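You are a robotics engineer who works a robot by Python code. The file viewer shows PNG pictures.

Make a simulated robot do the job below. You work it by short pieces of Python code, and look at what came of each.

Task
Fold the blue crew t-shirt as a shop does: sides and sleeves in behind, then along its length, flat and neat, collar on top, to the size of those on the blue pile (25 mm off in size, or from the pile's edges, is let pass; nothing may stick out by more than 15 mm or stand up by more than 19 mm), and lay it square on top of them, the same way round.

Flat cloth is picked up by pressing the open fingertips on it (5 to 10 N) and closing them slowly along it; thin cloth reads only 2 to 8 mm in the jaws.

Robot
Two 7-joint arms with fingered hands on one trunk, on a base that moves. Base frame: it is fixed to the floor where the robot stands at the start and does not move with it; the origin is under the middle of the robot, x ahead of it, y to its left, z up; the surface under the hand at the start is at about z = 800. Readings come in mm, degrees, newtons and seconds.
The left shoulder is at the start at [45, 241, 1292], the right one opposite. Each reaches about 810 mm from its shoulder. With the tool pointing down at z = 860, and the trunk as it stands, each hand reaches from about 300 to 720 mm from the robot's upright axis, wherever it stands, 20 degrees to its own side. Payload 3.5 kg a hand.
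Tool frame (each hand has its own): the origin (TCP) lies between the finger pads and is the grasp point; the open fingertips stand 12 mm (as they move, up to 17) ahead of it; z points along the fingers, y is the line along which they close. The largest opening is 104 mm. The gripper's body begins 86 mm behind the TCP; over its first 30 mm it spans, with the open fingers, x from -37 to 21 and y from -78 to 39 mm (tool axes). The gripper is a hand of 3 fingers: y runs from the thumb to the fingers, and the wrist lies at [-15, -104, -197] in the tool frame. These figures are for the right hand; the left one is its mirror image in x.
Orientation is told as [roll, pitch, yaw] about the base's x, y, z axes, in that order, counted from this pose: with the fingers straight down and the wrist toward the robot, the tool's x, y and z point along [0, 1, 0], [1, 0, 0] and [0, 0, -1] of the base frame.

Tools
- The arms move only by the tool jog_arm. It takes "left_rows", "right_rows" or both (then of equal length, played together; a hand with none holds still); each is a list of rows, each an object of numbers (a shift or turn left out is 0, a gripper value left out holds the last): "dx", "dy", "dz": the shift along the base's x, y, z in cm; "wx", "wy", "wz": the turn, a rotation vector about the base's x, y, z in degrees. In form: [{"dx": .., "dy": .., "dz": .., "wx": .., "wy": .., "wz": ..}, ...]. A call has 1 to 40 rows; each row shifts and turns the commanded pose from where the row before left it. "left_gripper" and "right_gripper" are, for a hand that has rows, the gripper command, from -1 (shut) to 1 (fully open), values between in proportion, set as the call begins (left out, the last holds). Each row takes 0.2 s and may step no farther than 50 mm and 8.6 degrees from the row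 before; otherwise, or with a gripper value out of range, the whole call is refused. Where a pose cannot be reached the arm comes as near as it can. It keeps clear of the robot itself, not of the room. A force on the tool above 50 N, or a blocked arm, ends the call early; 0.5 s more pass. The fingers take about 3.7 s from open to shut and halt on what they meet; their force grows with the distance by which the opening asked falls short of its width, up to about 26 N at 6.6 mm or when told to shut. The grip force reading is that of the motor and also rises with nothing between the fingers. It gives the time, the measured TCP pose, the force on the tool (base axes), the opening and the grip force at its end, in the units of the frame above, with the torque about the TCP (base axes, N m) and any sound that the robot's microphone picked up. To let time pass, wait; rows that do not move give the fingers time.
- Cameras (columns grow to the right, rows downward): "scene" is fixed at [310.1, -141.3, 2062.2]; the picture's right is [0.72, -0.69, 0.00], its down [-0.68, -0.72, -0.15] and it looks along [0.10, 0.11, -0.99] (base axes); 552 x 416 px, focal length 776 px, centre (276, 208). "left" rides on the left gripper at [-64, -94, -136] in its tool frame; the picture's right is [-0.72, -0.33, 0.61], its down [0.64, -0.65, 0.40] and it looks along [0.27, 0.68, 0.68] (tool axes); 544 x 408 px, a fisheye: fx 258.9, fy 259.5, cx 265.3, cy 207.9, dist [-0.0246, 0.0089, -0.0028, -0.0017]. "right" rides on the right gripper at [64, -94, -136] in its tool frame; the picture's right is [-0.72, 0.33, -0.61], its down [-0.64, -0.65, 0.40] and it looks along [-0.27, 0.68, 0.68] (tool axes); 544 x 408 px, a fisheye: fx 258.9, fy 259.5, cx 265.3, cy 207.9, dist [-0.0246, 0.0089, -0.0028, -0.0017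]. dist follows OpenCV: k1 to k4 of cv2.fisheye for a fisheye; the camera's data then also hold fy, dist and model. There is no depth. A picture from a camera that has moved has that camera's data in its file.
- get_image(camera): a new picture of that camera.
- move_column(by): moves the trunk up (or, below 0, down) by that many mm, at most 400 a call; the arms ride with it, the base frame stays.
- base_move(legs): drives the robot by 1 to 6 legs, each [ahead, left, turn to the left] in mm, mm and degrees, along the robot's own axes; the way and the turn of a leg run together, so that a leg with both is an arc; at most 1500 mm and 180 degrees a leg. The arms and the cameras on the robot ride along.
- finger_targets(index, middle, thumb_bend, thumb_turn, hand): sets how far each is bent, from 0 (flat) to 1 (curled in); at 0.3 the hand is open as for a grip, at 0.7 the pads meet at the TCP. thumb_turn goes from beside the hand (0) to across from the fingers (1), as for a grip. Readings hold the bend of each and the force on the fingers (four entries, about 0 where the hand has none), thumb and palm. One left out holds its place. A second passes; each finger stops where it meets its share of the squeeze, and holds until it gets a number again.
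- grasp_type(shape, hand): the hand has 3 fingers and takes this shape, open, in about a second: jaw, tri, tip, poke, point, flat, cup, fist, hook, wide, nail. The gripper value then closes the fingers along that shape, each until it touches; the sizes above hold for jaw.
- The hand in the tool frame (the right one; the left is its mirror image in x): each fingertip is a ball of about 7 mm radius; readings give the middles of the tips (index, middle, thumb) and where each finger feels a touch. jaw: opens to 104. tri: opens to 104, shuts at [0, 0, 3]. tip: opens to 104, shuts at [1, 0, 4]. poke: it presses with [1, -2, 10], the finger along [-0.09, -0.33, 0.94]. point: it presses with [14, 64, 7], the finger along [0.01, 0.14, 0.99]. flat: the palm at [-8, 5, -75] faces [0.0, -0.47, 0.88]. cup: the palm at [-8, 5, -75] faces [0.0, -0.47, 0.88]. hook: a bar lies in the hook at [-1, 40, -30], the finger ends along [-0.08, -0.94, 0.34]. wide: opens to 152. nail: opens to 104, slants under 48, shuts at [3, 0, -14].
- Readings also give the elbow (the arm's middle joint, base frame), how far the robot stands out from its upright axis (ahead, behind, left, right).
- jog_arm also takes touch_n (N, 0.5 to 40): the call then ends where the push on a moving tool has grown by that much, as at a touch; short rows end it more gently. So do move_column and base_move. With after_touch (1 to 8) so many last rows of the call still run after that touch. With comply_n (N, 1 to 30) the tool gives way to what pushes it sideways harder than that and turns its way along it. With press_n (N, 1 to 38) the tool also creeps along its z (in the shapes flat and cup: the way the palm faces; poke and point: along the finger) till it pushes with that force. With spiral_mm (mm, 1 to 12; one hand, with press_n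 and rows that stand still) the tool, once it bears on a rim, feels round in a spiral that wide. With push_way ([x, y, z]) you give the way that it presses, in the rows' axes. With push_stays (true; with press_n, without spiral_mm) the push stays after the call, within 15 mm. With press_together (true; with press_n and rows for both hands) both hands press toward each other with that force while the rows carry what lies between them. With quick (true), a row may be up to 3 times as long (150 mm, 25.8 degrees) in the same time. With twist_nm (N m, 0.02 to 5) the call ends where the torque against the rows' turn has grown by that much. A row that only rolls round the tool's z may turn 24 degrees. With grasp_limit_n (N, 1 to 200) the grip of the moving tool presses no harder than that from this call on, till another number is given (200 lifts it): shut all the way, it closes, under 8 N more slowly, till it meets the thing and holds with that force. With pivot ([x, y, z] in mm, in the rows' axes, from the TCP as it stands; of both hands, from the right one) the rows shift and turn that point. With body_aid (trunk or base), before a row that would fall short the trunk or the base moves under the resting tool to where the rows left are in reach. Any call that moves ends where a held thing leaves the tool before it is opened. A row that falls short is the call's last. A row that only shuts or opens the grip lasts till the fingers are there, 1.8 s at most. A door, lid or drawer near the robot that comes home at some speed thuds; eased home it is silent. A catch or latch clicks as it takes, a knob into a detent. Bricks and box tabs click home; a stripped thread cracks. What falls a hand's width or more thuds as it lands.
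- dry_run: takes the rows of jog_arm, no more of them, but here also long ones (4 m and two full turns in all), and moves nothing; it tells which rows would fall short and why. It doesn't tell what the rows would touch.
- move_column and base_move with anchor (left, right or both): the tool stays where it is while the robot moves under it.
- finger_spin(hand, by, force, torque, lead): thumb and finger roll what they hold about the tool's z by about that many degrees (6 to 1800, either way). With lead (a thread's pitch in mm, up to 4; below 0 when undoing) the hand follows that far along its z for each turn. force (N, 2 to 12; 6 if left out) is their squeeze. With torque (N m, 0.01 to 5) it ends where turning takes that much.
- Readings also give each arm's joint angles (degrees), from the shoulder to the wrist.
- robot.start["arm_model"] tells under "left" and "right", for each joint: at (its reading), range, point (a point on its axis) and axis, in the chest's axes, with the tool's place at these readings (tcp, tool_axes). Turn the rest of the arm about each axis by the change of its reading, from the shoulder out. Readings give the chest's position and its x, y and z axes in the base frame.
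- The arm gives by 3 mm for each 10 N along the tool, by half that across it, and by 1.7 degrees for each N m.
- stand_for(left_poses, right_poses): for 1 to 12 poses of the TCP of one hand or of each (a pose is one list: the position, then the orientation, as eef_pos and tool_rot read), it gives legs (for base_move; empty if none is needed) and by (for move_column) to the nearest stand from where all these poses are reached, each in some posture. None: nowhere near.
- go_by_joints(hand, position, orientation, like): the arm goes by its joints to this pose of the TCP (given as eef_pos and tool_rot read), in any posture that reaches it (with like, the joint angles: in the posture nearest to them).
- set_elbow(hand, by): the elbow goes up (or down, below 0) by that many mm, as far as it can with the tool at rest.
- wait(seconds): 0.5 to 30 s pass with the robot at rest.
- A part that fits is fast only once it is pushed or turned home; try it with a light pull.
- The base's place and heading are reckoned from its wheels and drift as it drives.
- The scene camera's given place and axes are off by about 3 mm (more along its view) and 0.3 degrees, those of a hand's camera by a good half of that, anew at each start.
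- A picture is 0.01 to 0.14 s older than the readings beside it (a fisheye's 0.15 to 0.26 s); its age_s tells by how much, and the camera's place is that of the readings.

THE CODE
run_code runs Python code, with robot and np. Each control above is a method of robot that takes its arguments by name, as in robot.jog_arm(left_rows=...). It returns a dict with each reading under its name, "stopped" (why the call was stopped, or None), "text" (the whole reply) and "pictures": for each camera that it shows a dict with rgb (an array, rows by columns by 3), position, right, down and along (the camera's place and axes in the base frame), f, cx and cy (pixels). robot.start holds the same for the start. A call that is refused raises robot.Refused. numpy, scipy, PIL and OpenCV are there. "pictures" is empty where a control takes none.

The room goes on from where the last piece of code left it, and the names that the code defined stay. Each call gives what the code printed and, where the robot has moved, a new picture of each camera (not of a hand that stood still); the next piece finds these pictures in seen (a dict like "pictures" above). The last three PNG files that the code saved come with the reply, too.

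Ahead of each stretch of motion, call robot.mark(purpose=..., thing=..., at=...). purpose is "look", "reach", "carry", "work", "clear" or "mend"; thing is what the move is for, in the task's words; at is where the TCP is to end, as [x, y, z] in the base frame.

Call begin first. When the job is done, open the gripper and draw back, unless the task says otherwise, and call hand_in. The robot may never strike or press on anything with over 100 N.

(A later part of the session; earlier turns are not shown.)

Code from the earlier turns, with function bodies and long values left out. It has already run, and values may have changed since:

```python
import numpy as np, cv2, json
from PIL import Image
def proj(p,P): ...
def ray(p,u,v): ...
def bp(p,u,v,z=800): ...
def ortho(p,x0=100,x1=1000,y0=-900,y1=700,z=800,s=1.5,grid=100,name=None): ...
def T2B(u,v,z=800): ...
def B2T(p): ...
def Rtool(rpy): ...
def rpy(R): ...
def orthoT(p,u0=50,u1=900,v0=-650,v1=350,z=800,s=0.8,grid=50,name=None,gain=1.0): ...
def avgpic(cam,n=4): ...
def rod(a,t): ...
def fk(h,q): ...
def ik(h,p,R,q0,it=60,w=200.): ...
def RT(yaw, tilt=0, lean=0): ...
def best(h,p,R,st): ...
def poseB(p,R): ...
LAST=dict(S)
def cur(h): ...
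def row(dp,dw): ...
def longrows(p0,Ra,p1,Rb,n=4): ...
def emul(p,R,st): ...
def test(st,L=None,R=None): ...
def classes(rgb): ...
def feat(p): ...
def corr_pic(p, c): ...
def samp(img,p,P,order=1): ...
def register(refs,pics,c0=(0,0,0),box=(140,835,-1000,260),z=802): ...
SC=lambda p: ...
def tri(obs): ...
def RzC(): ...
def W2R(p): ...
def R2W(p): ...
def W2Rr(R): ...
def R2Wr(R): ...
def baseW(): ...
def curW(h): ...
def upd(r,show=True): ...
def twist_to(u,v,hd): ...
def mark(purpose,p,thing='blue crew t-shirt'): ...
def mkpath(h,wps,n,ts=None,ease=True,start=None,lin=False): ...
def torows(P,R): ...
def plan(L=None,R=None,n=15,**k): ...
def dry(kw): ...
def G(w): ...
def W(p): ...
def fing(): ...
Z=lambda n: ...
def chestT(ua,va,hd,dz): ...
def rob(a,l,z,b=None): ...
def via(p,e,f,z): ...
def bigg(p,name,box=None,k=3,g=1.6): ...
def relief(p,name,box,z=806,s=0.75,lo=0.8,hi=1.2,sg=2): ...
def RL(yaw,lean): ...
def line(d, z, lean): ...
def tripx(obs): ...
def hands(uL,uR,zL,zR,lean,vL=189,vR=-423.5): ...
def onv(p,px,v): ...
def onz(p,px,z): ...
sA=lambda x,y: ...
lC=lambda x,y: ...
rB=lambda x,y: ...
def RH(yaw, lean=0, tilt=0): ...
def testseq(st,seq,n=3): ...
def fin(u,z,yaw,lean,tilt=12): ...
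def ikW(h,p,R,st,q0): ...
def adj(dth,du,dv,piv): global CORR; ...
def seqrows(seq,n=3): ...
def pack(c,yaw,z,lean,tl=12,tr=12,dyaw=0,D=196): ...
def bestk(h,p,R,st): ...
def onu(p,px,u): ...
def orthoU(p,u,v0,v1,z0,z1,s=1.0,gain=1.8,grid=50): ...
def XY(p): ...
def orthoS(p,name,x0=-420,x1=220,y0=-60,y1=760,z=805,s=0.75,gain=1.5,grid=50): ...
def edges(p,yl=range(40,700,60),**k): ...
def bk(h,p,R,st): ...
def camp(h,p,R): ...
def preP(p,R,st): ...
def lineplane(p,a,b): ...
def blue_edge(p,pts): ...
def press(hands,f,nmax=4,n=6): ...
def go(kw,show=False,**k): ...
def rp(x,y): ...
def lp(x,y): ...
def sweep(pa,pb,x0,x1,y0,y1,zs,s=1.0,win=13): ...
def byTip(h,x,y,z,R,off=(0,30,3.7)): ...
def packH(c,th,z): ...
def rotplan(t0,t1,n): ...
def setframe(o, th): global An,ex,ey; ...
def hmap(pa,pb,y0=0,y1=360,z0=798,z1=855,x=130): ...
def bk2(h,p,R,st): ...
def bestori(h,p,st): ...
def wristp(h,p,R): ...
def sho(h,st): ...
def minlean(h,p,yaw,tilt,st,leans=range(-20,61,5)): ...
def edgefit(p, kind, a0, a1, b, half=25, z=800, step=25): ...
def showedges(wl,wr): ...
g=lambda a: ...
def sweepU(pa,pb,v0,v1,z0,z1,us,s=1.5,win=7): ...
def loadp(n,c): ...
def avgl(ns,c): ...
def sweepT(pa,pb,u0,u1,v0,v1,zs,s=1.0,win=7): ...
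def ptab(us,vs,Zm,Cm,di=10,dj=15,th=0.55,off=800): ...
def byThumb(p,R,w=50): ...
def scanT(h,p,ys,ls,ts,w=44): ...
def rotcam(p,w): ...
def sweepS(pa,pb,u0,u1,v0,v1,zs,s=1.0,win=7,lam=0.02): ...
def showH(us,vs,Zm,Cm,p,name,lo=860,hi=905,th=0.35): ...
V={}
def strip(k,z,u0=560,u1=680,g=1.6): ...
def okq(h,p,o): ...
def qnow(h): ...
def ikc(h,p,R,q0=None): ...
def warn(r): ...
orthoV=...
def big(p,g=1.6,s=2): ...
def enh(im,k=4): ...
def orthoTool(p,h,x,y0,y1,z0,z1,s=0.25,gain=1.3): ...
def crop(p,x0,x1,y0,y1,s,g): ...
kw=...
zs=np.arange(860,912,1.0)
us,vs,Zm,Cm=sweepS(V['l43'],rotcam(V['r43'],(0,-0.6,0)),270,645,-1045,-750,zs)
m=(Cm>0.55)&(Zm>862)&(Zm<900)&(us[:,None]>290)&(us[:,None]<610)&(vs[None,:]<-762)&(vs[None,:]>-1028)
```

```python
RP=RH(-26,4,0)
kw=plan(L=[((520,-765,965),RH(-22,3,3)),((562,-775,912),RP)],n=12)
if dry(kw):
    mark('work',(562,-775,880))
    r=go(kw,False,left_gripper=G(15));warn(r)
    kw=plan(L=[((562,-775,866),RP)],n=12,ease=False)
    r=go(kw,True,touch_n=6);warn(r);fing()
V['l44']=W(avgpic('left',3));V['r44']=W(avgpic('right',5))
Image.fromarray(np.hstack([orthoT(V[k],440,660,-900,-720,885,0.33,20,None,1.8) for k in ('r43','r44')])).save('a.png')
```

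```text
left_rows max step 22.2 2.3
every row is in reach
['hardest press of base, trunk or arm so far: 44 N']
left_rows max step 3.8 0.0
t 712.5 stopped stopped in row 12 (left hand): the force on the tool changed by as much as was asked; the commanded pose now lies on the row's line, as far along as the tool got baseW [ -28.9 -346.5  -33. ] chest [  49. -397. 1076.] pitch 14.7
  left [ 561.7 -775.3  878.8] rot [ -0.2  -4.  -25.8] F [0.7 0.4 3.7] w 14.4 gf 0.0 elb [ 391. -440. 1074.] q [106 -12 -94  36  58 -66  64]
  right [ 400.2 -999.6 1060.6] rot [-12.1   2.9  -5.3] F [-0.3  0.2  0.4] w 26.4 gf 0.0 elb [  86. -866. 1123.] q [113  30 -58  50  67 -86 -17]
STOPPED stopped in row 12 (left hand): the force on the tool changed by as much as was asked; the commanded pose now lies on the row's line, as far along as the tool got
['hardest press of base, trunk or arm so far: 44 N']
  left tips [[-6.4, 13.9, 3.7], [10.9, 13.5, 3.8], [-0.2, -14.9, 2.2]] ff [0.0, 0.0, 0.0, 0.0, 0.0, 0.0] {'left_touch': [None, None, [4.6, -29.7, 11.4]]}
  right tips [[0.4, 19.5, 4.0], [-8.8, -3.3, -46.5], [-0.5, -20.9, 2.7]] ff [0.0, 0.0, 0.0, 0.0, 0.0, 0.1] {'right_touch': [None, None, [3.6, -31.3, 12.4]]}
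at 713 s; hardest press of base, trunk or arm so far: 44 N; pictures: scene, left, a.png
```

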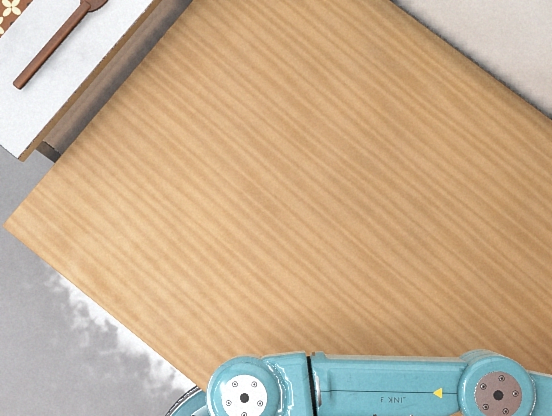

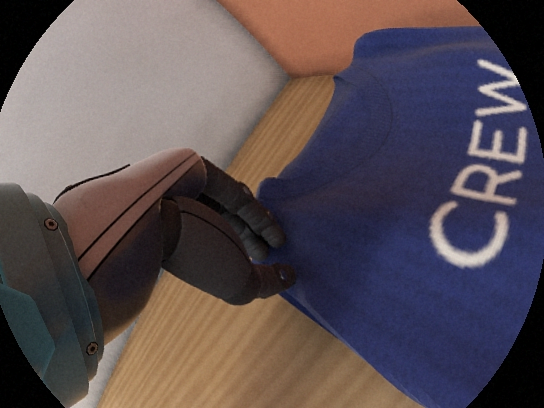

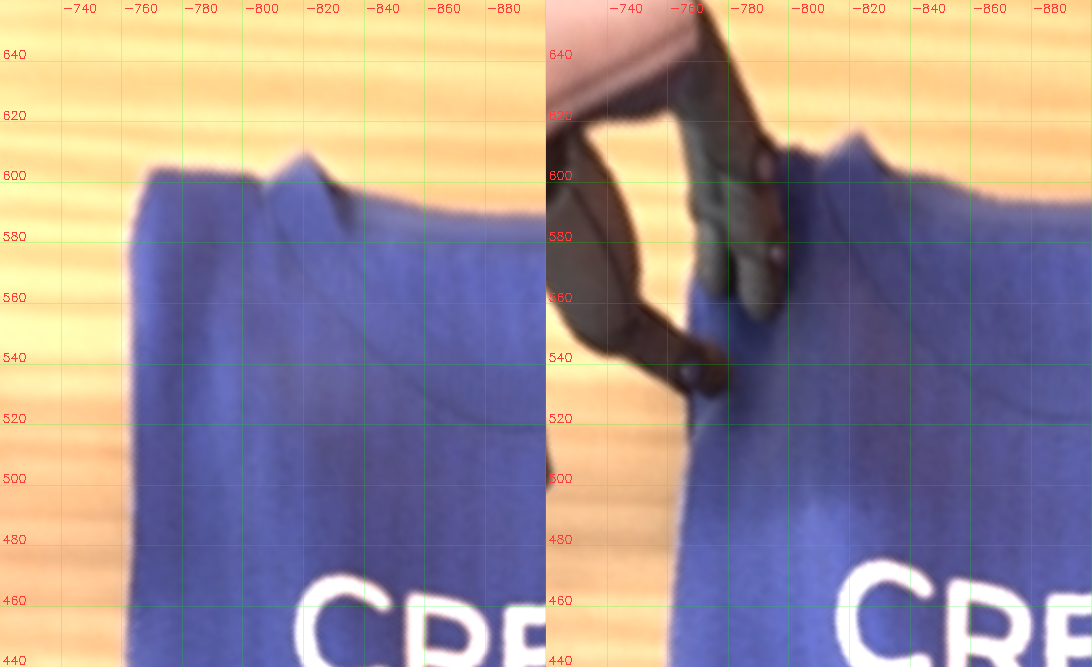

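```python
kw=plan(L=[((561,-774,912),RP),((540,-745,950),RP)],n=7)
mark('clear',(540,-745,950))
r=go(kw,True);warn(r)
V['l45']=W(avgpic('left',8));V['r45']=W(avgpic('right',10))
Image.fromarray(np.hstack([orthoT(V[k],380,660,-900,-720,885,0.33,20,None,1.8) for k in ('r43','r45')])).save('a.png')
Image.fromarray(np.hstack([orthoT(V[k],380,660,-900,-720,885,0.33,20,None,1.8) for k in ('l43','l45')])).save('b.png')
print(B2T(np.array(V['l45']['position'])),B2T(np.array(V['l43']['position'])))
```

```text
left_rows max step 16.1 0.1
t 714.4 stopped None baseW [ -28.9 -346.5  -33. ] chest [  50. -398. 1076.] pitch 14.8
  left [ 540.3 -744.5  948.2] rot [  0.2  -4.4 -26.4] F [ 0.6 -0.2  0.1] w 14.9 gf 0.1 elb [ 426. -400. 1114.] q [113  -2 -90  58  59 -78  69]
  right [  400.5 -1000.   1060.2] rot [-12.1   2.9  -5.3] F [-0.2  0.2  0.5] w 26.4 gf 0.0 elb [  86. -866. 1123.] q [113  30 -58  50  67 -86 -17]
['hardest press of base, trunk or arm so far: 44 N']
[ 419.1936014  -756.70108922 1075.7       ] [ 301.98401122 -761.4510333  1204.9       ]
at 714 s; hardest press of base, trunk or arm so far: 44 N; pictures: scene, left, a.png, b.png
```

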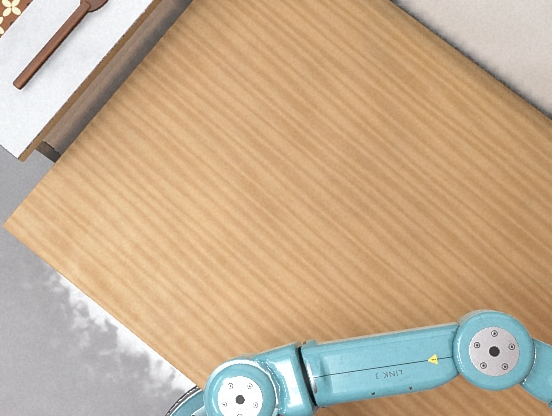

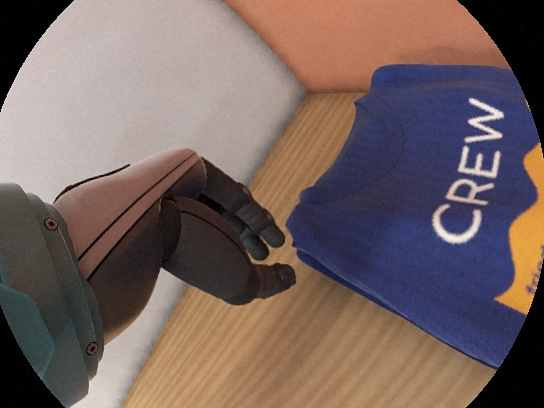

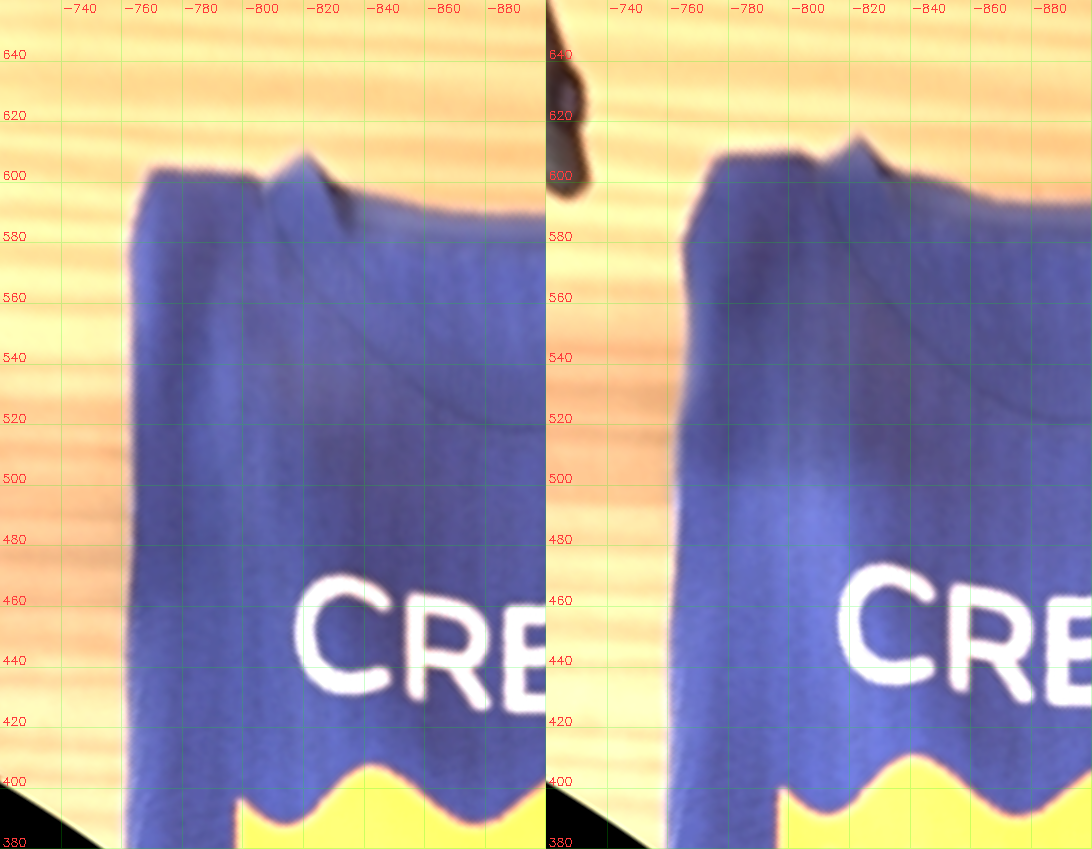

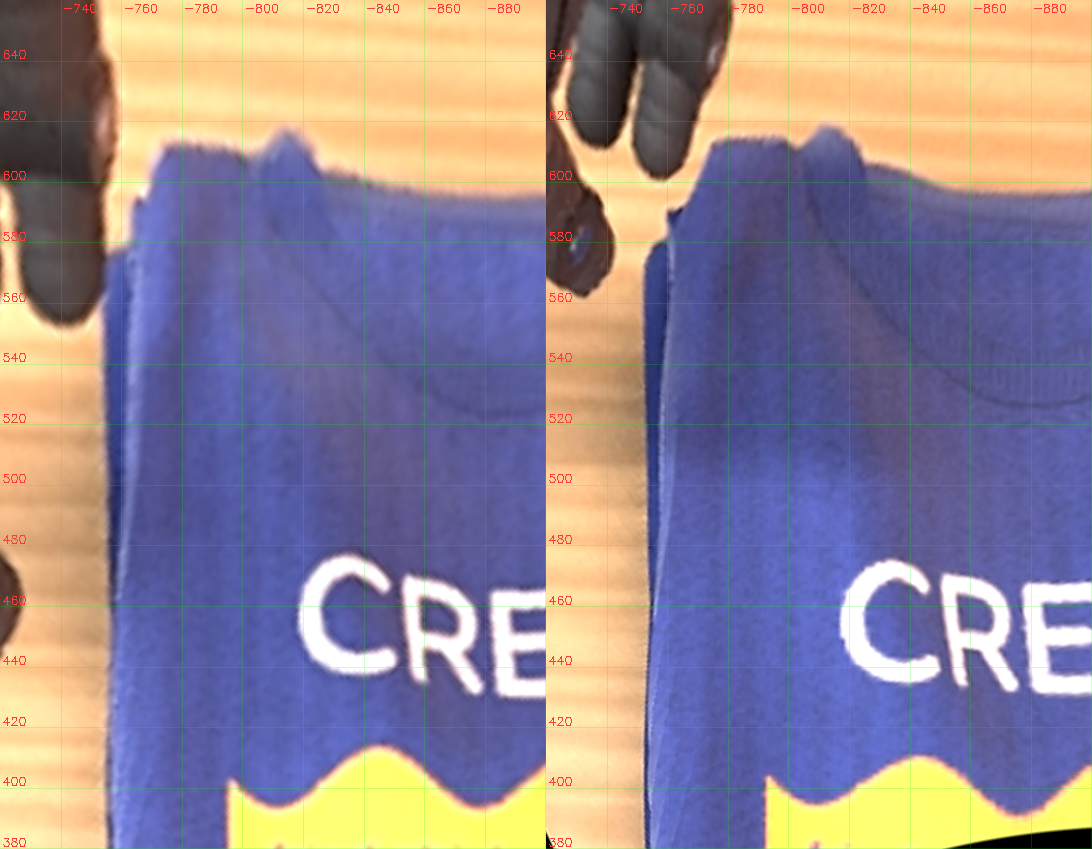

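```python
us,vs,Zm2,Cm2=sweepS(V['l45'],rotcam(V['r45'],(0,-0.6,0)),270,645,-1045,-750,zs)
ptab(us,vs,Zm2,Cm2,di=15,dj=12)
showH(us,vs,Zm2,Cm2,V['r45'],'b.png')
Image.fromarray(np.hstack([orthoT(V[k],250,670,-1070,-730,878,0.55,20,None,1.8) for k in ('r43','r45')])).save('a.png')
```

```text
v  755  767  779  791  803  815  827  839  851  863  875  887  899  911  923  935  947  959  971  983  995 1007 1019 1031 1043
 640    .    .    .    .    .    .   68    .    .    .    .    .    .    .    .    .    .    .    .    .    .    .    .    .    .
 625    .    .    .    .    .    .   69    .    .    .    .    .    .    .    .    .    .    .    .    .    .    .    .    .    .
 610    .    .    .    .    .    .    .    .    .    .    .    .    .    .    .    .    .    .    .    .    .    .    .    .    .
 595    .    .   86    .   77   73   71    .   70   68    .    .    .    .    .    .    .    .   73    .    .    .    .    .    .
 580    .    .   85   80   77   74   72    .    .   67   67   65   64   65    .    .    .   74   73   73    .    .   87    .    .
 565    .   83   83   81   79    .    .    .    .    .    .   82   81    .    .    .    .   73   73   73  108   98    .    .   96
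 550   93   82   83   81   82   62   61    .    .    .    .   97    .    .    .    .   71   74   75   89  108   98    .    .   74
 535   60   82   81   81   83   64   63    .    .    .    .    .    .    .    .   71    .  102  101   89  107   97    .    .   73
 520   62   82   80   81   84   87    .    .    .    .   69   67   66   67    .    .    .    .    .  106  107   97    .    .   73
 505   63   82   80   81   84   88   88    .    .    .   70   84   67   68    .    .   80   82   66  106  107   97   85    .  103
 490   65   81   79   80   83   88   89    .    .  103   71  101   69   70  109   96   80    .    .    .  108   97    .    .    .
 475    .   80   79   80   81   88   90    .   80    .   73   72   72    .   76   79   79    .   90    .  109   98    .   79   63
 460    .  105   80   79   80   87   89    .   82    .   75   74   74   76   76   79   80   89   91   90   88   99    .   80    .
 445    .   81   80   79   79   84   88    .    .    .   77   76   78   78   77   79   80   88   91   90   89   76   61   81    .
 430    .   81   80   79   78   81   87   90   87    .    .   78    .   79   79   80    .   89  102   90   76   76   60    .    .
 415    .   83   81   78   78   81   87   90   88   85   83    .    .    .   80   63    .    .    .    .    .    .    .    .    .
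 400    .    .   82   78   78    .   86   90    .   70    .   87    .    .   74   64    .    .    .    .    .    .    .    .    .
 385    .    .    .   78   79    .    .    .    .    .    .    .    .    .    .    .    .    .    .    .    .    .    .    .    .
 370    .    .    .    .    .    .    .    .    .    .    .    .    .    .    .    .    .    .    .    .    .    .    .    .    .
 355    .    .    .    .    .    .    .    .    .    .    .    .    .    .    .    .    .    .    .    .    .    .    .    .    .
 340    .    .    .    .    .    .    .    .    .    .    .    .    .    .    .    .    .    .    .    .    .    .    .    .    .
 325    .    .    .    .    .    .    .    .    .    .    .    .    .    .    .    .    .    .    .    .    .    .    .    .    .
 310    .    .    .    .    .    .    .    .    .    .    .    .    .    .    .    .    .    .    .    .    .    .    .    .    .
 295    .    .    .    .    .    .    .    .    .    .    .    .    .    .    .    .    .    .    .    .    .    .    .    .    .
 280    .    .    .    .    .    .    .    .    .    .    .    .    .    .    .    .    .    .    .    .    .    .    .    .    .
at 714 s; hardest press of base, trunk or arm so far: 44 N; pictures: b.png, a.png
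```

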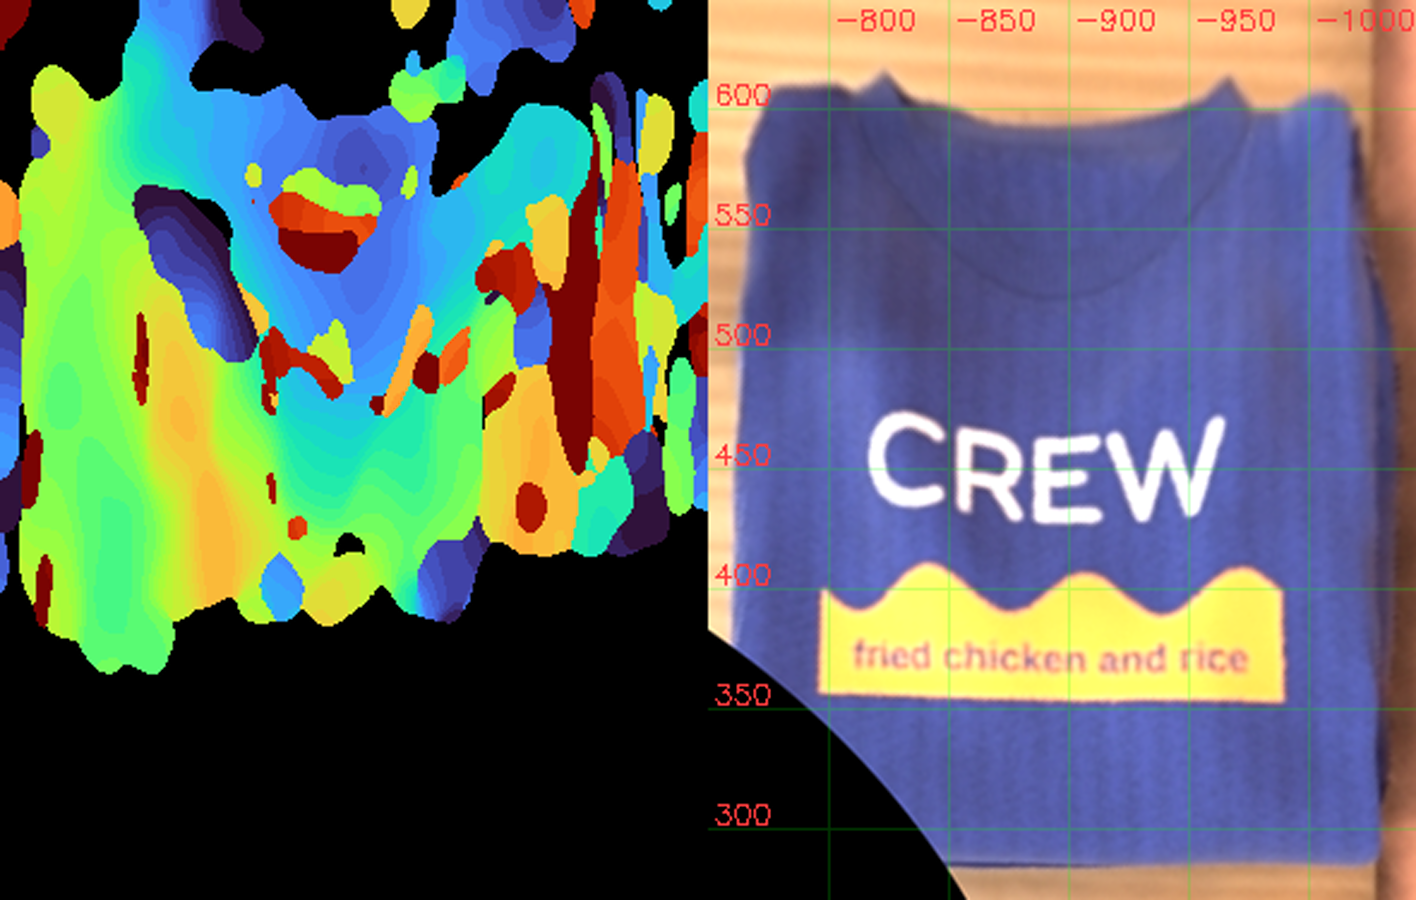

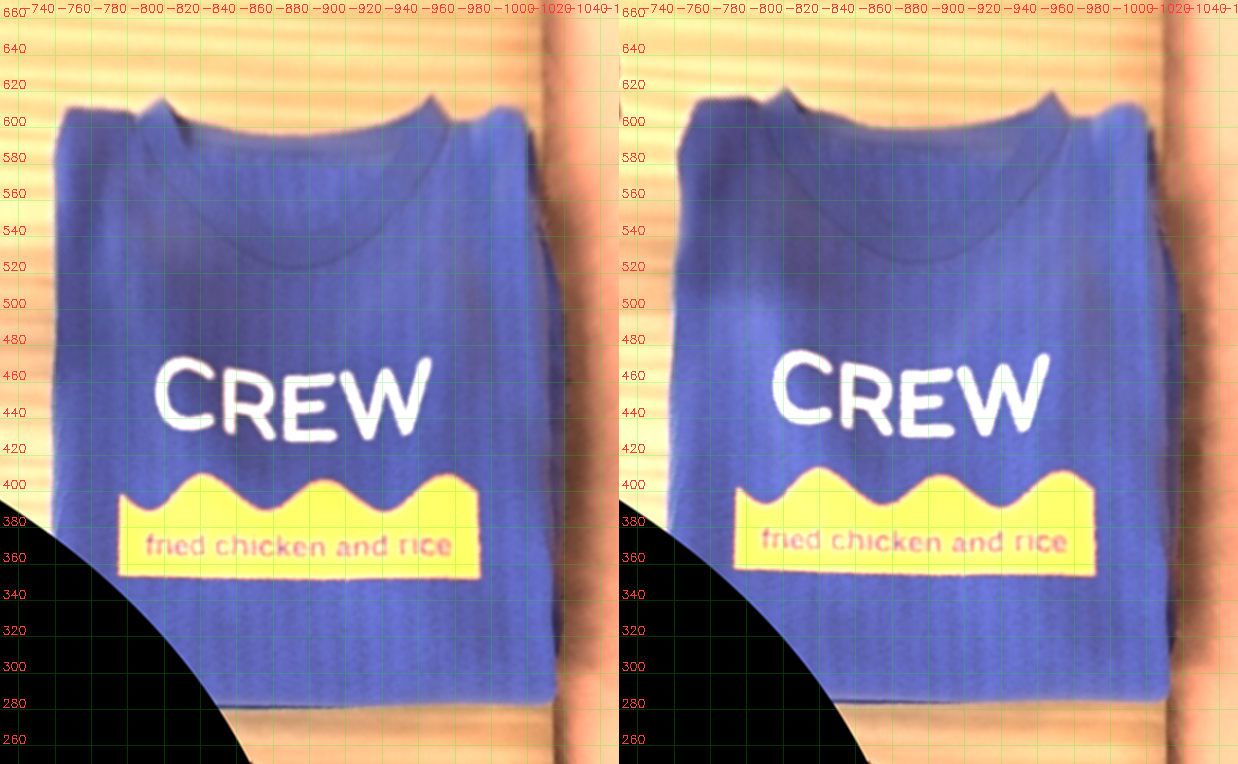

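```python
LA=((452,-830),RH(-52,3,0));LB=((318,-772),RH(-30,2,0))
RA=((342,-996),RH(-25,0,0));RB=((422,-972),RH(-12,0,0))
def P3(a,z): return (np.array([a[0][0],a[0][1],z],float),a[1])
for h,a in (('left',LA),('left',LB),('right',RA),('right',RB)):
    for z in (925,878):
        q,e,el=ikc(h,*P3(a,z));print(h,z,round(e,1),q.round(),'elb',el.round(),'cam',camp(h,*P3(a,z)).round(),'wrist',wristp(h,*P3(a,z)).round())
Lw=[((490,-790,940),RH(-42,3,0)),P3(LA,915),P3(LA,892)];Rw=[((360,-997,965),RH(-18,-1,4)),P3(RA,918),P3(RA,892)]
ts=[0,0.5,0.8,1]
Pl,Rl=mkpath('left',Lw,14,ts=ts);Pr,Rr=mkpath('right',Rw,14,ts=ts)
print([int(np.linalg.norm(camp('left',a,b)-camp('right',c,d))) for a,b,c,d in zip(Pl,Rl,Pr,Rr)])
kw=plan(L=Lw,R=Rw,n=14,ts=ts);dry(kw)
```

```text
left 925 0.2 [108. -17. -87.  39.  65. -63.  43.] elb [ 363. -453. 1094.] cam [ 339. -790. 1056.] wrist [ 394. -731. 1116.]
left 878 0.2 [103. -17. -90.  41.  62. -60.  46.] elb [ 366. -452. 1070.] cam [ 339. -790. 1009.] wrist [ 394. -731. 1069.]
left 925 0.0 [112. -18. -90.  72.  60. -92.  92.] elb [ 357. -454. 1112.] cam [ 201. -778. 1058.] wrist [ 230. -704. 1118.]
left 878 0.0 [107. -18. -94.  73.  56. -90.  95.] elb [ 359. -456. 1086.] cam [ 201. -778. 1011.] wrist [ 230. -704. 1071.]
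right 925 0.0 [ 88.  51. -55.  82.  65. -75.  17.] elb [ -15. -902. 1030.] cam [ 284. -898. 1061.] wrist [ 241. -966. 1122.]
right 878 0.0 [ 82.  51. -55.  82.  63. -70.  17.] elb [ -23. -900. 1010.] cam [ 284. -898. 1014.] wrist [ 241. -966. 1075.]
right 925 0.1 [ 93.  35. -55.  61.  68. -73.  -2.] elb [  65. -877. 1038.] cam [ 343. -890. 1061.] wrist [ 317. -965. 1122.]
right 878 0.0 [ 88.  36. -56.  62.  67. -68.  -2.] elb [  58. -876. 1015.] cam [ 343. -890. 1014.] wrist [ 317. -965. 1075.]
[205, 201, 194, 185, 176, 168, 160, 152, 142, 129, 121, 122, 121, 121, 121]
left_rows max step 21.0 2.7
right_rows max step 17.9 2.5
every row is in reach
at 714 s; hardest press of base, trunk or arm so far: 44 N; pictures: scene
```

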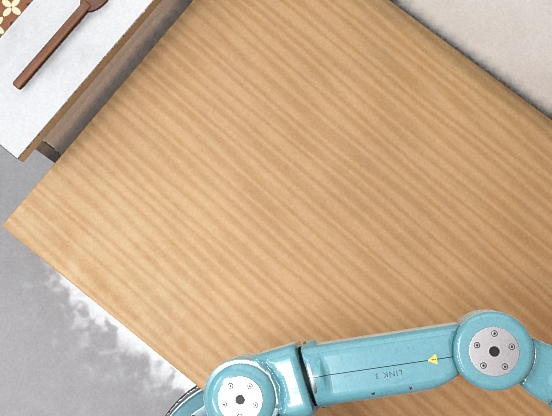

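```python
mark('work',(342,-996,882))
r=go(kw,True,right_gripper=G(50),left_gripper=G(22));warn(r)
if not r.get('stopped') and R2W(LAST['right_elbow'])[2]>975:
    r=robot.jog_arm(left_rows=Z(7),right_rows=Z(7),press_n=5);upd(r,True);warn(r)
```

```text
t 717.6 stopped None baseW [ -28.9 -346.5  -33. ] chest [  50. -397. 1076.] pitch 14.7
  left [ 451.1 -830.3  891.9] rot [  0.   -2.8 -51.7] F [0.1 0.1 1.2] w 22.3 gf 0.1 elb [ 374. -453. 1076.] q [105 -16 -88  43  61 -62  47]
  right [ 341.8 -996.5  891.9] rot [  0.1   0.  -25. ] F [0.5 0.1 0.7] w 48.7 gf 0.1 elb [ -22. -904. 1015.] q [ 84  52 -55  84  64 -72  18]
['hardest press of base, trunk or arm so far: 44 N']
t 719.5 stopped None baseW [ -28.9 -346.5  -33. ] chest [  50. -397. 1076.] pitch 14.7
  left [ 451.1 -830.5  883. ] rot [ -0.   -2.7 -51.7] F [ 0.2 -0.1  1.5] w 22.3 gf 0.1 elb [ 374. -453. 1071.] q [104 -16 -88  43  61 -62  47]
  right [ 342.1 -996.2  884.6] rot [  0.   0. -25.] F [0.8 0.1 2.3] w 50.2 gf 0.1 elb [ -22. -903. 1012.] q [ 83  52 -55  84  64 -71  18]
['hardest press of base, trunk or arm so far: 44 N']
at 720 s; hardest press of base, trunk or arm so far: 44 N; pictures: scene, right, left
```

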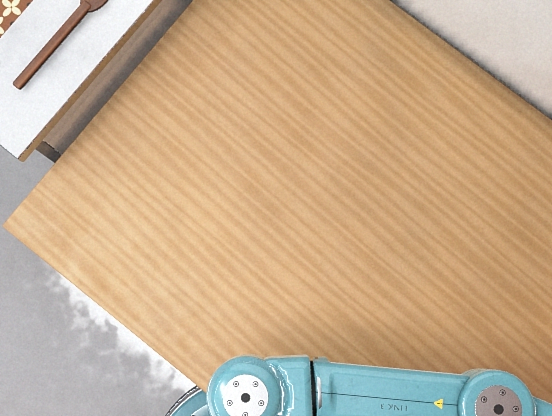

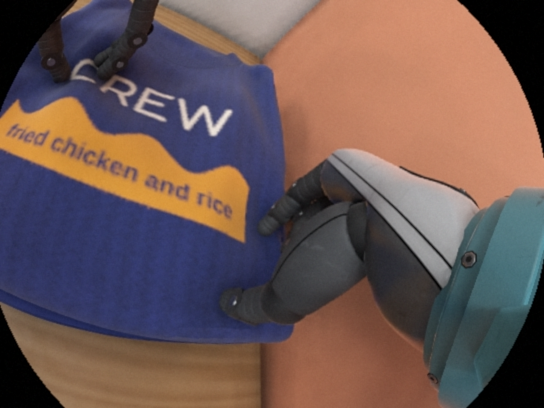

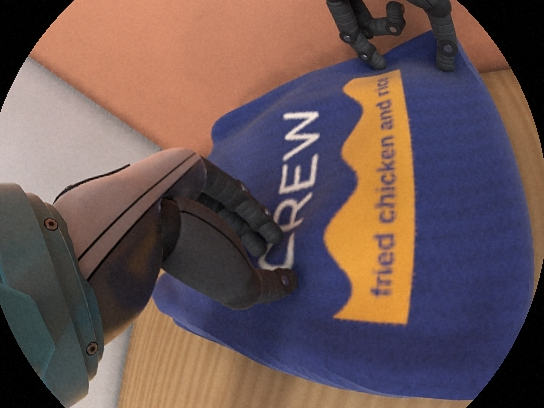

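```python
r=robot.jog_arm(left_rows=Z(6),right_rows=Z(6),press_n=5);upd(r,True);warn(r)
pL,RL_=curW('left');pR,RR_=curW('right')
Lw=[(pL+[0,0,26],RL_),((385,-798,925),RH(-41,2,0)),P3(LB,920)];Rw=[(pR+[0,0,26],RR_),((380,-984,924),RH(-18,0,0)),P3(RB,918)]
ts=[0,0.25,0.65,1]
Pl,Rl=mkpath('left',Lw,12,ts=ts);Pr,Rr=mkpath('right',Rw,12,ts=ts)
print([int(np.linalg.norm(camp('left',a,b)-camp('right',c,d))) for a,b,c,d in zip(Pl,Rl,Pr,Rr)])
kw=plan(L=Lw,R=Rw,n=12,ts=ts)
if dry(kw):
    mark('work',(422,-972,882))
    r=go(kw,True,left_gripper=G(15));warn(r)
V['l46']=W(avgpic('left',5));V['r46']=W(avgpic('right',5))
Image.fromarray(big(V['l46'],1.7)).save('a.png');Image.fromarray(big(V['r46'],1.7)).save('b.png')
```

```text
t 721.9 stopped None baseW [ -28.8 -346.5  -33. ] chest [  49. -397. 1076.] pitch 14.7
  left [ 451.9 -830.9  879.8] rot [ -0.   -2.7 -51.7] F [-0.  -0.3  4.3] w 21.6 gf 0.0 elb [ 373. -453. 1069.] q [104 -16 -88  42  60 -61  47]
  right [ 341.8 -995.6  880.9] rot [  0.1   0.  -25. ] F [ 0.9 -0.5  3. ] w 49.9 gf 0.1 elb [ -23. -903. 1011.] q [ 83  52 -55  84  63 -70  18]
['hardest press of base, trunk or arm so far: 44 N']
[120, 120, 120, 120, 117, 111, 108, 114, 125, 139, 157, 173, 181]
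left_rows max step 24.1 3.1
right_rows max step 13.2 1.7
every row is in reach
t 723.6 stopped stopped in row 5 (left hand): the held thing left the tool; the commanded pose is now the measured one baseW [ -28.9 -346.5  -33. ] chest [  50. -397. 1076.] pitch 14.7
  left [ 445.7 -827.9  910.1] rot [  0.   -2.8 -49.7] F [ 0.8 -0.  -0.3] w 13.2 gf 0.0 elb [ 374. -453. 1085.] q [107 -16 -87  45  60 -66  50]
  right [ 345.7 -994.7  910.9] rot [ -0.    0.1 -23.7] F [ 0.6 -0.3  0.1] w 50.4 gf 0.2 elb [ -14. -904. 1022.] q [ 86  51 -54  82  65 -74  16]
STOPPED stopped in row 5 (left hand): the held thing left the tool; the commanded pose is now the measured one
['hardest press of base, trunk or arm so far: 44 N']
at 724 s; hardest press of base, trunk or arm so far: 44 N; pictures: scene, right, left, a.png, b.png
```

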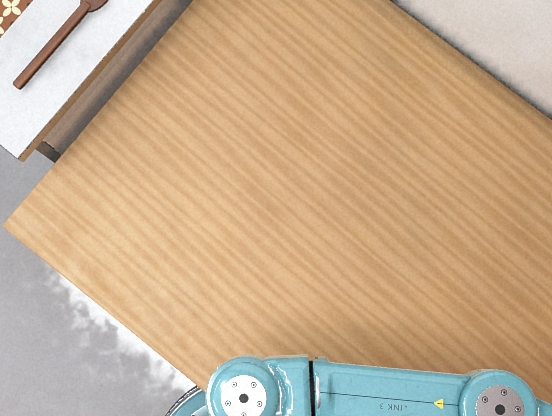

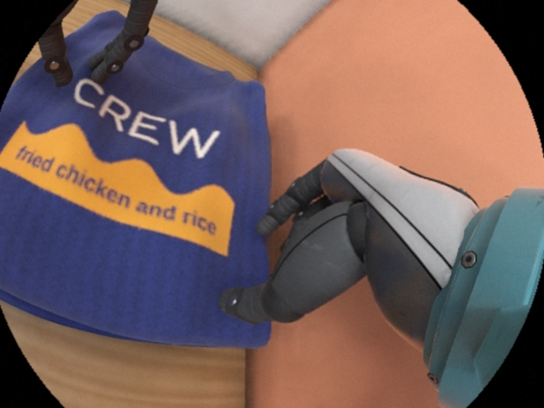

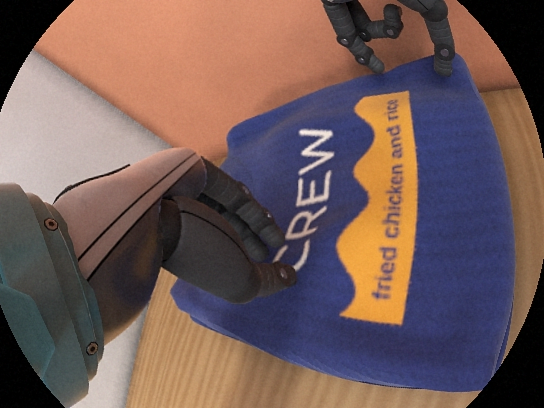

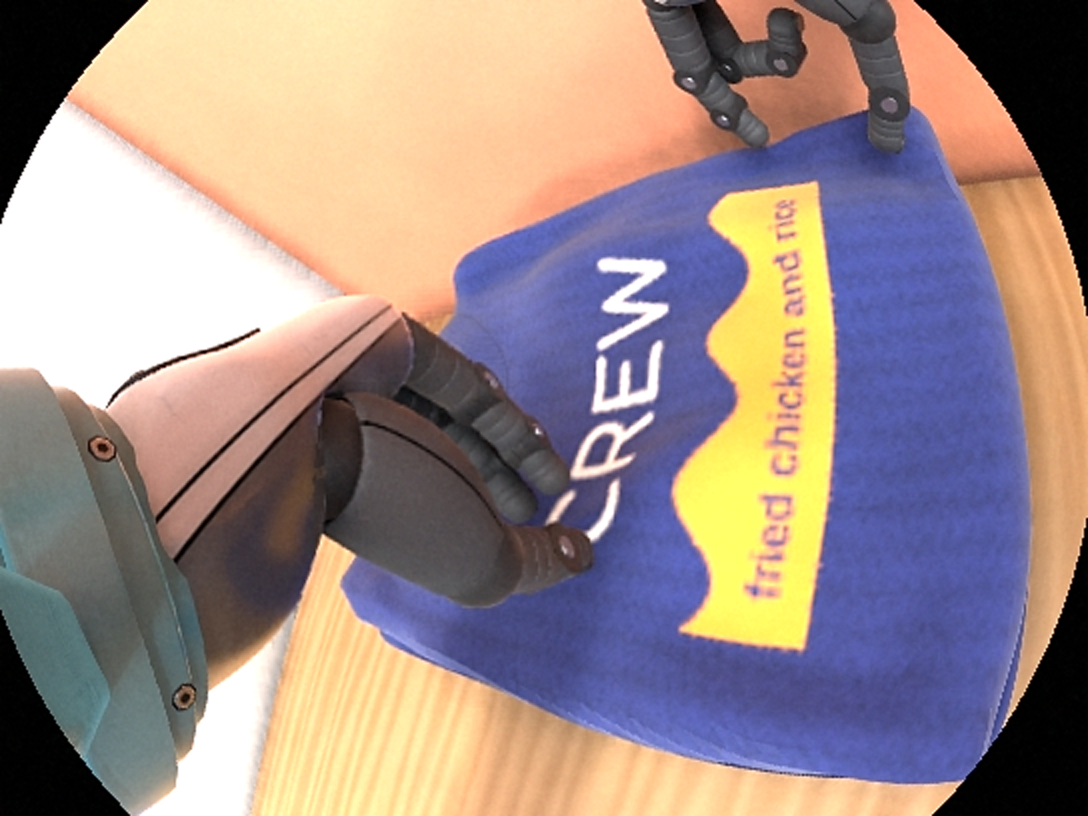

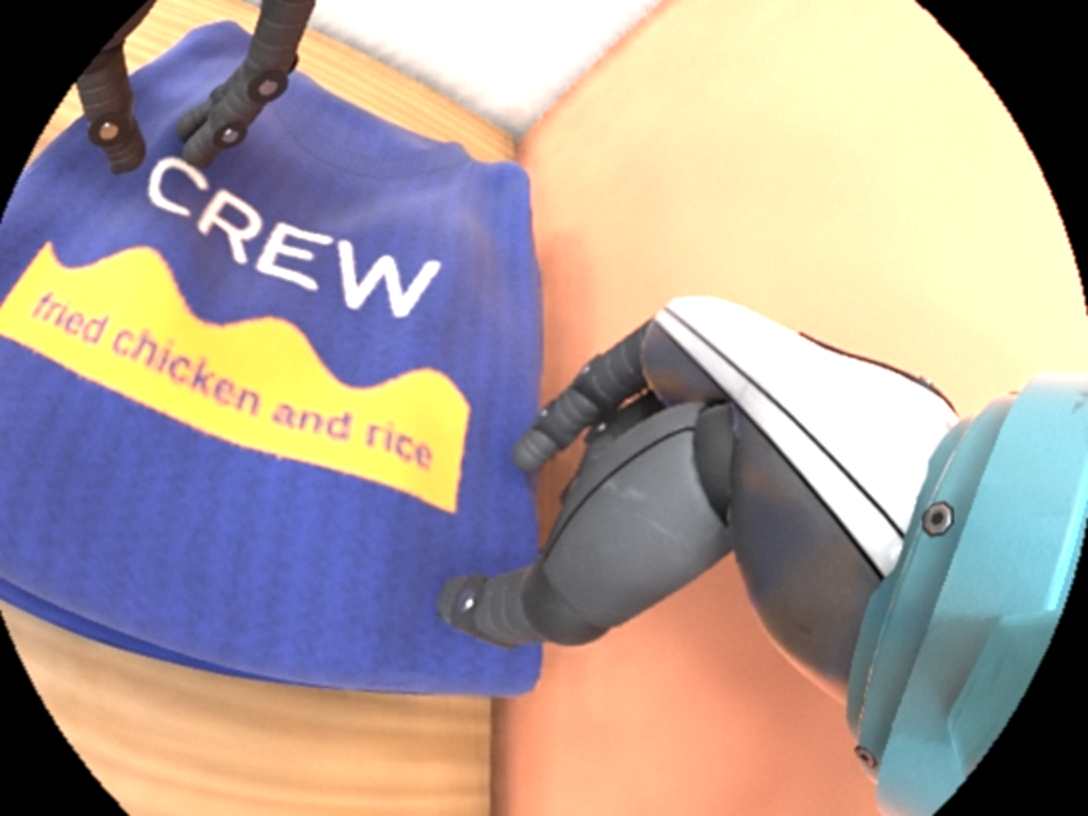

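```python
print(B2T(np.array(V['l46']['position'])),B2T(np.array(V['r46']['position'])))
Image.fromarray(np.hstack([orthoT(V[k],250,670,-1070,-730,882,0.55,20,None,1.7) for k in ('l46','r46')])).save('a.png')
us,vs,Zm3,Cm3=sweepS(V['l46'],V['r46'],270,645,-1045,-750,zs)
ptab(us,vs,Zm3,Cm3,di=15,dj=12)
showH(us,vs,Zm3,Cm3,V['r46'],'b.png')
```

```text
[ 332.90883264 -793.34312354 1040.6       ] [ 285.02650526 -898.63952768 1046.5       ]
   v  755  767  779  791  803  815  827  839  851  863  875  887  899  911  923  935  947  959  971  983  995 1007 1019 1031 1043
 640    .    .    .    .    .    .    .    .    .    .    .    .    .    .    .    .    .    .    .    .    .    .    .    .   64
 625    .    .    .    .    .    .    .    .    .    .    .    .    .    .    .    .    .    .    .    .    .    .    .    .    .
 610    .    .    .    .    .    .    .    .    .    .    .    .    .    .    .    .    .    .    .    .    .    .    .    .    .
 595    .   88   68    .    .    .    .    .    .    .    .    .    .    .    .    .    .    .   76    .    .    .    .    .    .
 580    .   88    .    .    .    .    .    .    .    .    .    .    .    .    .    .    .    .   75    .    .   97   96    .    .
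 565   74   88    .    .    .    .    .    .    .    .    .    .    .    .    .    .    .    .    .   78    .   97   97    .    .
 550   75    .   88    .    .    .    .    .    .    .    .    .    .    .    .    .    .    .    .    .    .   96   96    .   66
 535    .    .   87    .    .    .    .    .    .    .    .    .    .    .    .    .    .    .    .    .   82    .   92    .    .
 520    .    .    .    .    .    .    .    .    .    .    .    .    .    .    .    .    .    .    .    .    .   88   90   88    .
 505    .    .    .    .    .    .    .    .    .    .    .    .    .    .    .    .    .    .    .    .    .    .   89   85    .
 490    .    .    .    .    .    .    .    .    .    .    .    .   73    .    .    .   87    .    .    .  106   91    .   85    .
 475    .    .    .    .    .    .    .    .    .    .    .   91   91    .    .    .    .   90   94    .  106   90   88   86    .
 460    .    .    .    .    .    .    .    .    .    .  106   78    .    .   83   83   88   91   94   93  106   76   75   87   75
 445    .    .    .   60    .    .    .    .    .    .    .   80    .    .   84   83   89   91   94   93   93   75   76   88   75
 430    .    .   61   82   82    .    .    .    .    .    .    .    .    .   84   83   89   90  107   93   93   93    .    .    .
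 415    .    .    .   83   82   98    .    .    .    .    .    .    .    .    .    .    .   91  108   93   92   92    .    .    .
 400    .    .    .   83   83    .   83   85    .  105    .   85   84   98    .    .    .   91    .    .    .    .    .    .    .
 385    .    .    .    .   83    .    .    .    .  105    .    .    .   99    .    .    .    .    .   88    .    .    .    .    .
 370    .    .    .    .    .    .    .    .    .    .    .    .    .    .    .    .    .    .    .   87   86   83    .    .    .
 355    .    .    .    .    .    .    .   66    .    .    .   64    .    .    .    .    .    .    .   86   85   85    .    .    .
 340    .    .    .    .    .    .    .   67   86   64   64   64   84   62   62   89   67    .    .   73   84    .    .    .    .
 325    .    .    .    .    .    .    .   68   87  102   65  100  101  102   62   87    .   68    .    .    .    .    .    .    .
 310    .    .    .    .    .    .    .    .   67   67   65  100   83   83   62   62   63    .    .    .    .    .    .    .    .
 295    .    .    .    .    .    .    .    .    .    .    .    .    .    .   61   62    .    .    .    .    .    .    .    .    .
 280    .    .    .    .    .    .    .    .    .    .    .    .    .    .    .    .    .    .    .    .    .    .    .    .    .
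at 724 s; hardest press of base, trunk or arm so far: 44 N; pictures: a.png, b.png
```

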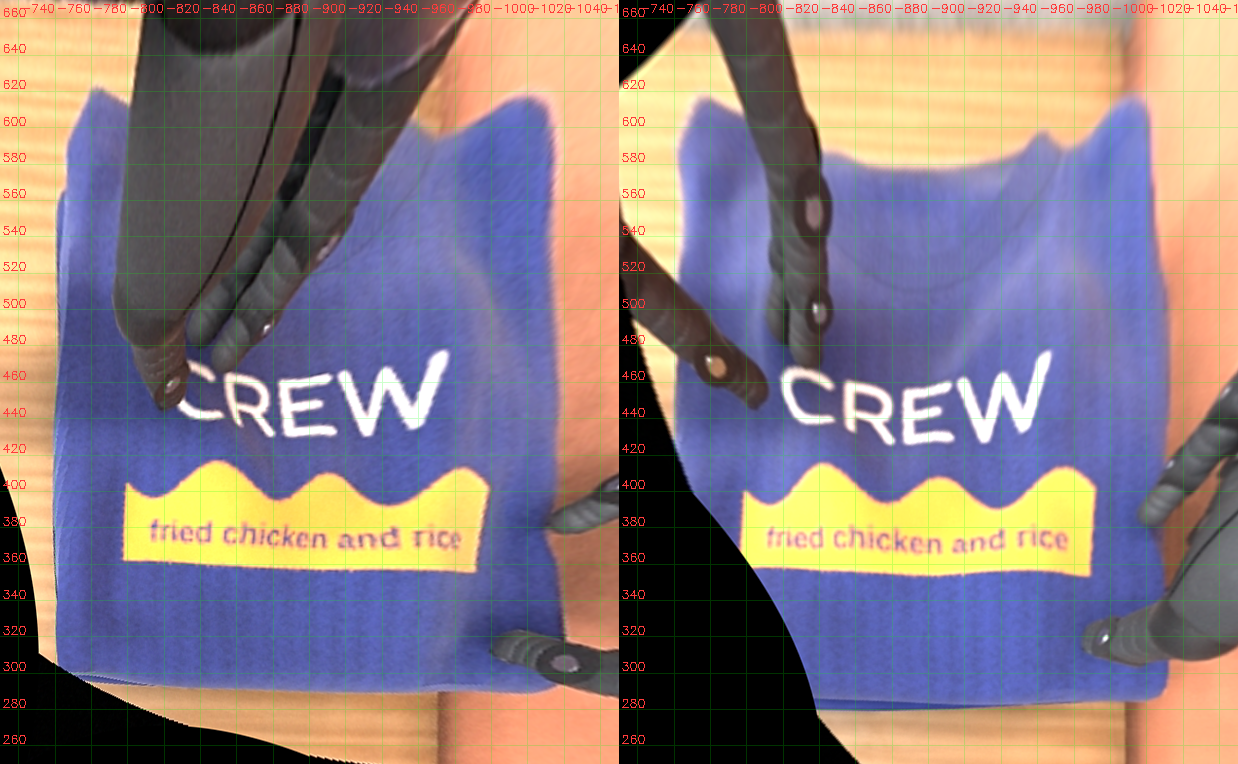

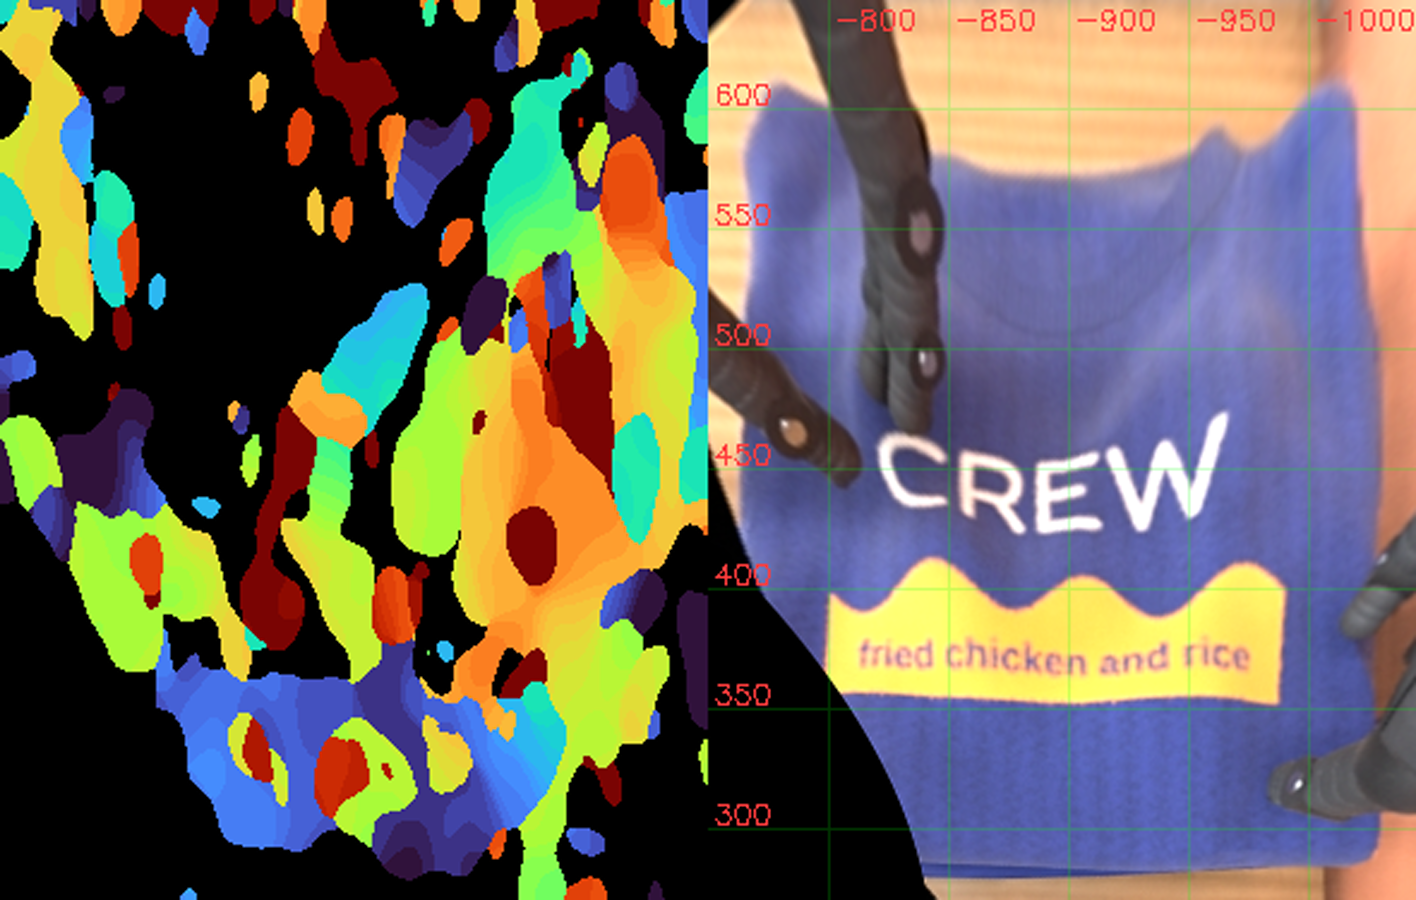

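```python
for yaw,ln in ((-25,33),(-25,38),(-35,35),(-45,30),(-20,40)):
    R=RH(yaw,ln,0);p,_=byThumb((572,-1013,875),R,4)
    q,e,el=ikc('right',p,R);print(yaw,ln,p.round(),round(e,1),q.round(),el.round(),wristp('right',p,R).round())
Lw=[((385,-798,922),RH(-41,2,0)),P3(LB,916),P3(LB,894)];Rw=[((382,-984,920),RH(-18,0,0)),P3(RB,914),P3(RB,894)]
kw=plan(L=Lw,R=Rw,n=11,ts=[0,0.35,0.75,1])
if dry(kw):
    mark('work',(422,-972,881))
    r=go(kw,False);warn(r)
    if not r.get('stopped'):
        r=go(plan(L=[P3(LB,879)],R=[P3(RB,880)],n=5,ease=False),True,touch_n=7);warn(r)
```

```text
-25 33 [  577. -1015.   882.] 0.3 [ 89.  12. -55.  23.  59. -19.  -4.] [ 155. -802. 1013.] [ 395. -947.  991.]
-25 38 [  577. -1015.   883.] 0.3 [ 86.  17. -58.  32.  47. -14.  12.] [ 137. -815.  994.] [ 386. -943.  974.]
-35 35 [  577. -1016.   883.] 0.1 [ 86.  13. -55.  34.  16. -25.  42.] [ 148. -804.  994.] [ 406. -915.  984.]
-45 30 [  576. -1017.   882.] 0.3 [ 92.   5. -59.  18.  13. -31.  50.] [ 182. -769. 1025.] [ 433. -895. 1001.]
-20 40 [  577. -1015.   883.] 0.3 [ 86.  16. -58.  28.  88. -11. -30.] [ 138. -815.  997.] [ 378. -958.  967.]
left_rows max step 25.6 3.0
right_rows max step 14.9 1.8
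every row is in reach
['hardest press of base, trunk or arm so far: 44 N']
left_rows max step 3.0 0.0
right_rows max step 2.7 0.0
t 728.4 stopped None baseW [ -28.8 -346.5  -33. ] chest [  49. -397. 1076.] pitch 14.7
  left [ 318.1 -772.2  880.1] rot [ -0.1  -1.9 -29.9] F [-0.4  0.5  3.4] w 15.8 gf 0.1 elb [ 365. -458. 1078.] q [106 -18 -91  74  53 -92  95]
  right [ 422.4 -972.   881.5] rot [  0.1   0.  -11.8] F [ 0.8 -0.3  2.8] w 50.4 gf 0.1 elb [  59. -880. 1014.] q [ 88  36 -55  64  67 -69  -1]
['hardest press of base, trunk or arm so far: 44 N']
at 729 s; hardest press of base, trunk or arm so far: 44 N; pictures: scene, right, left
```

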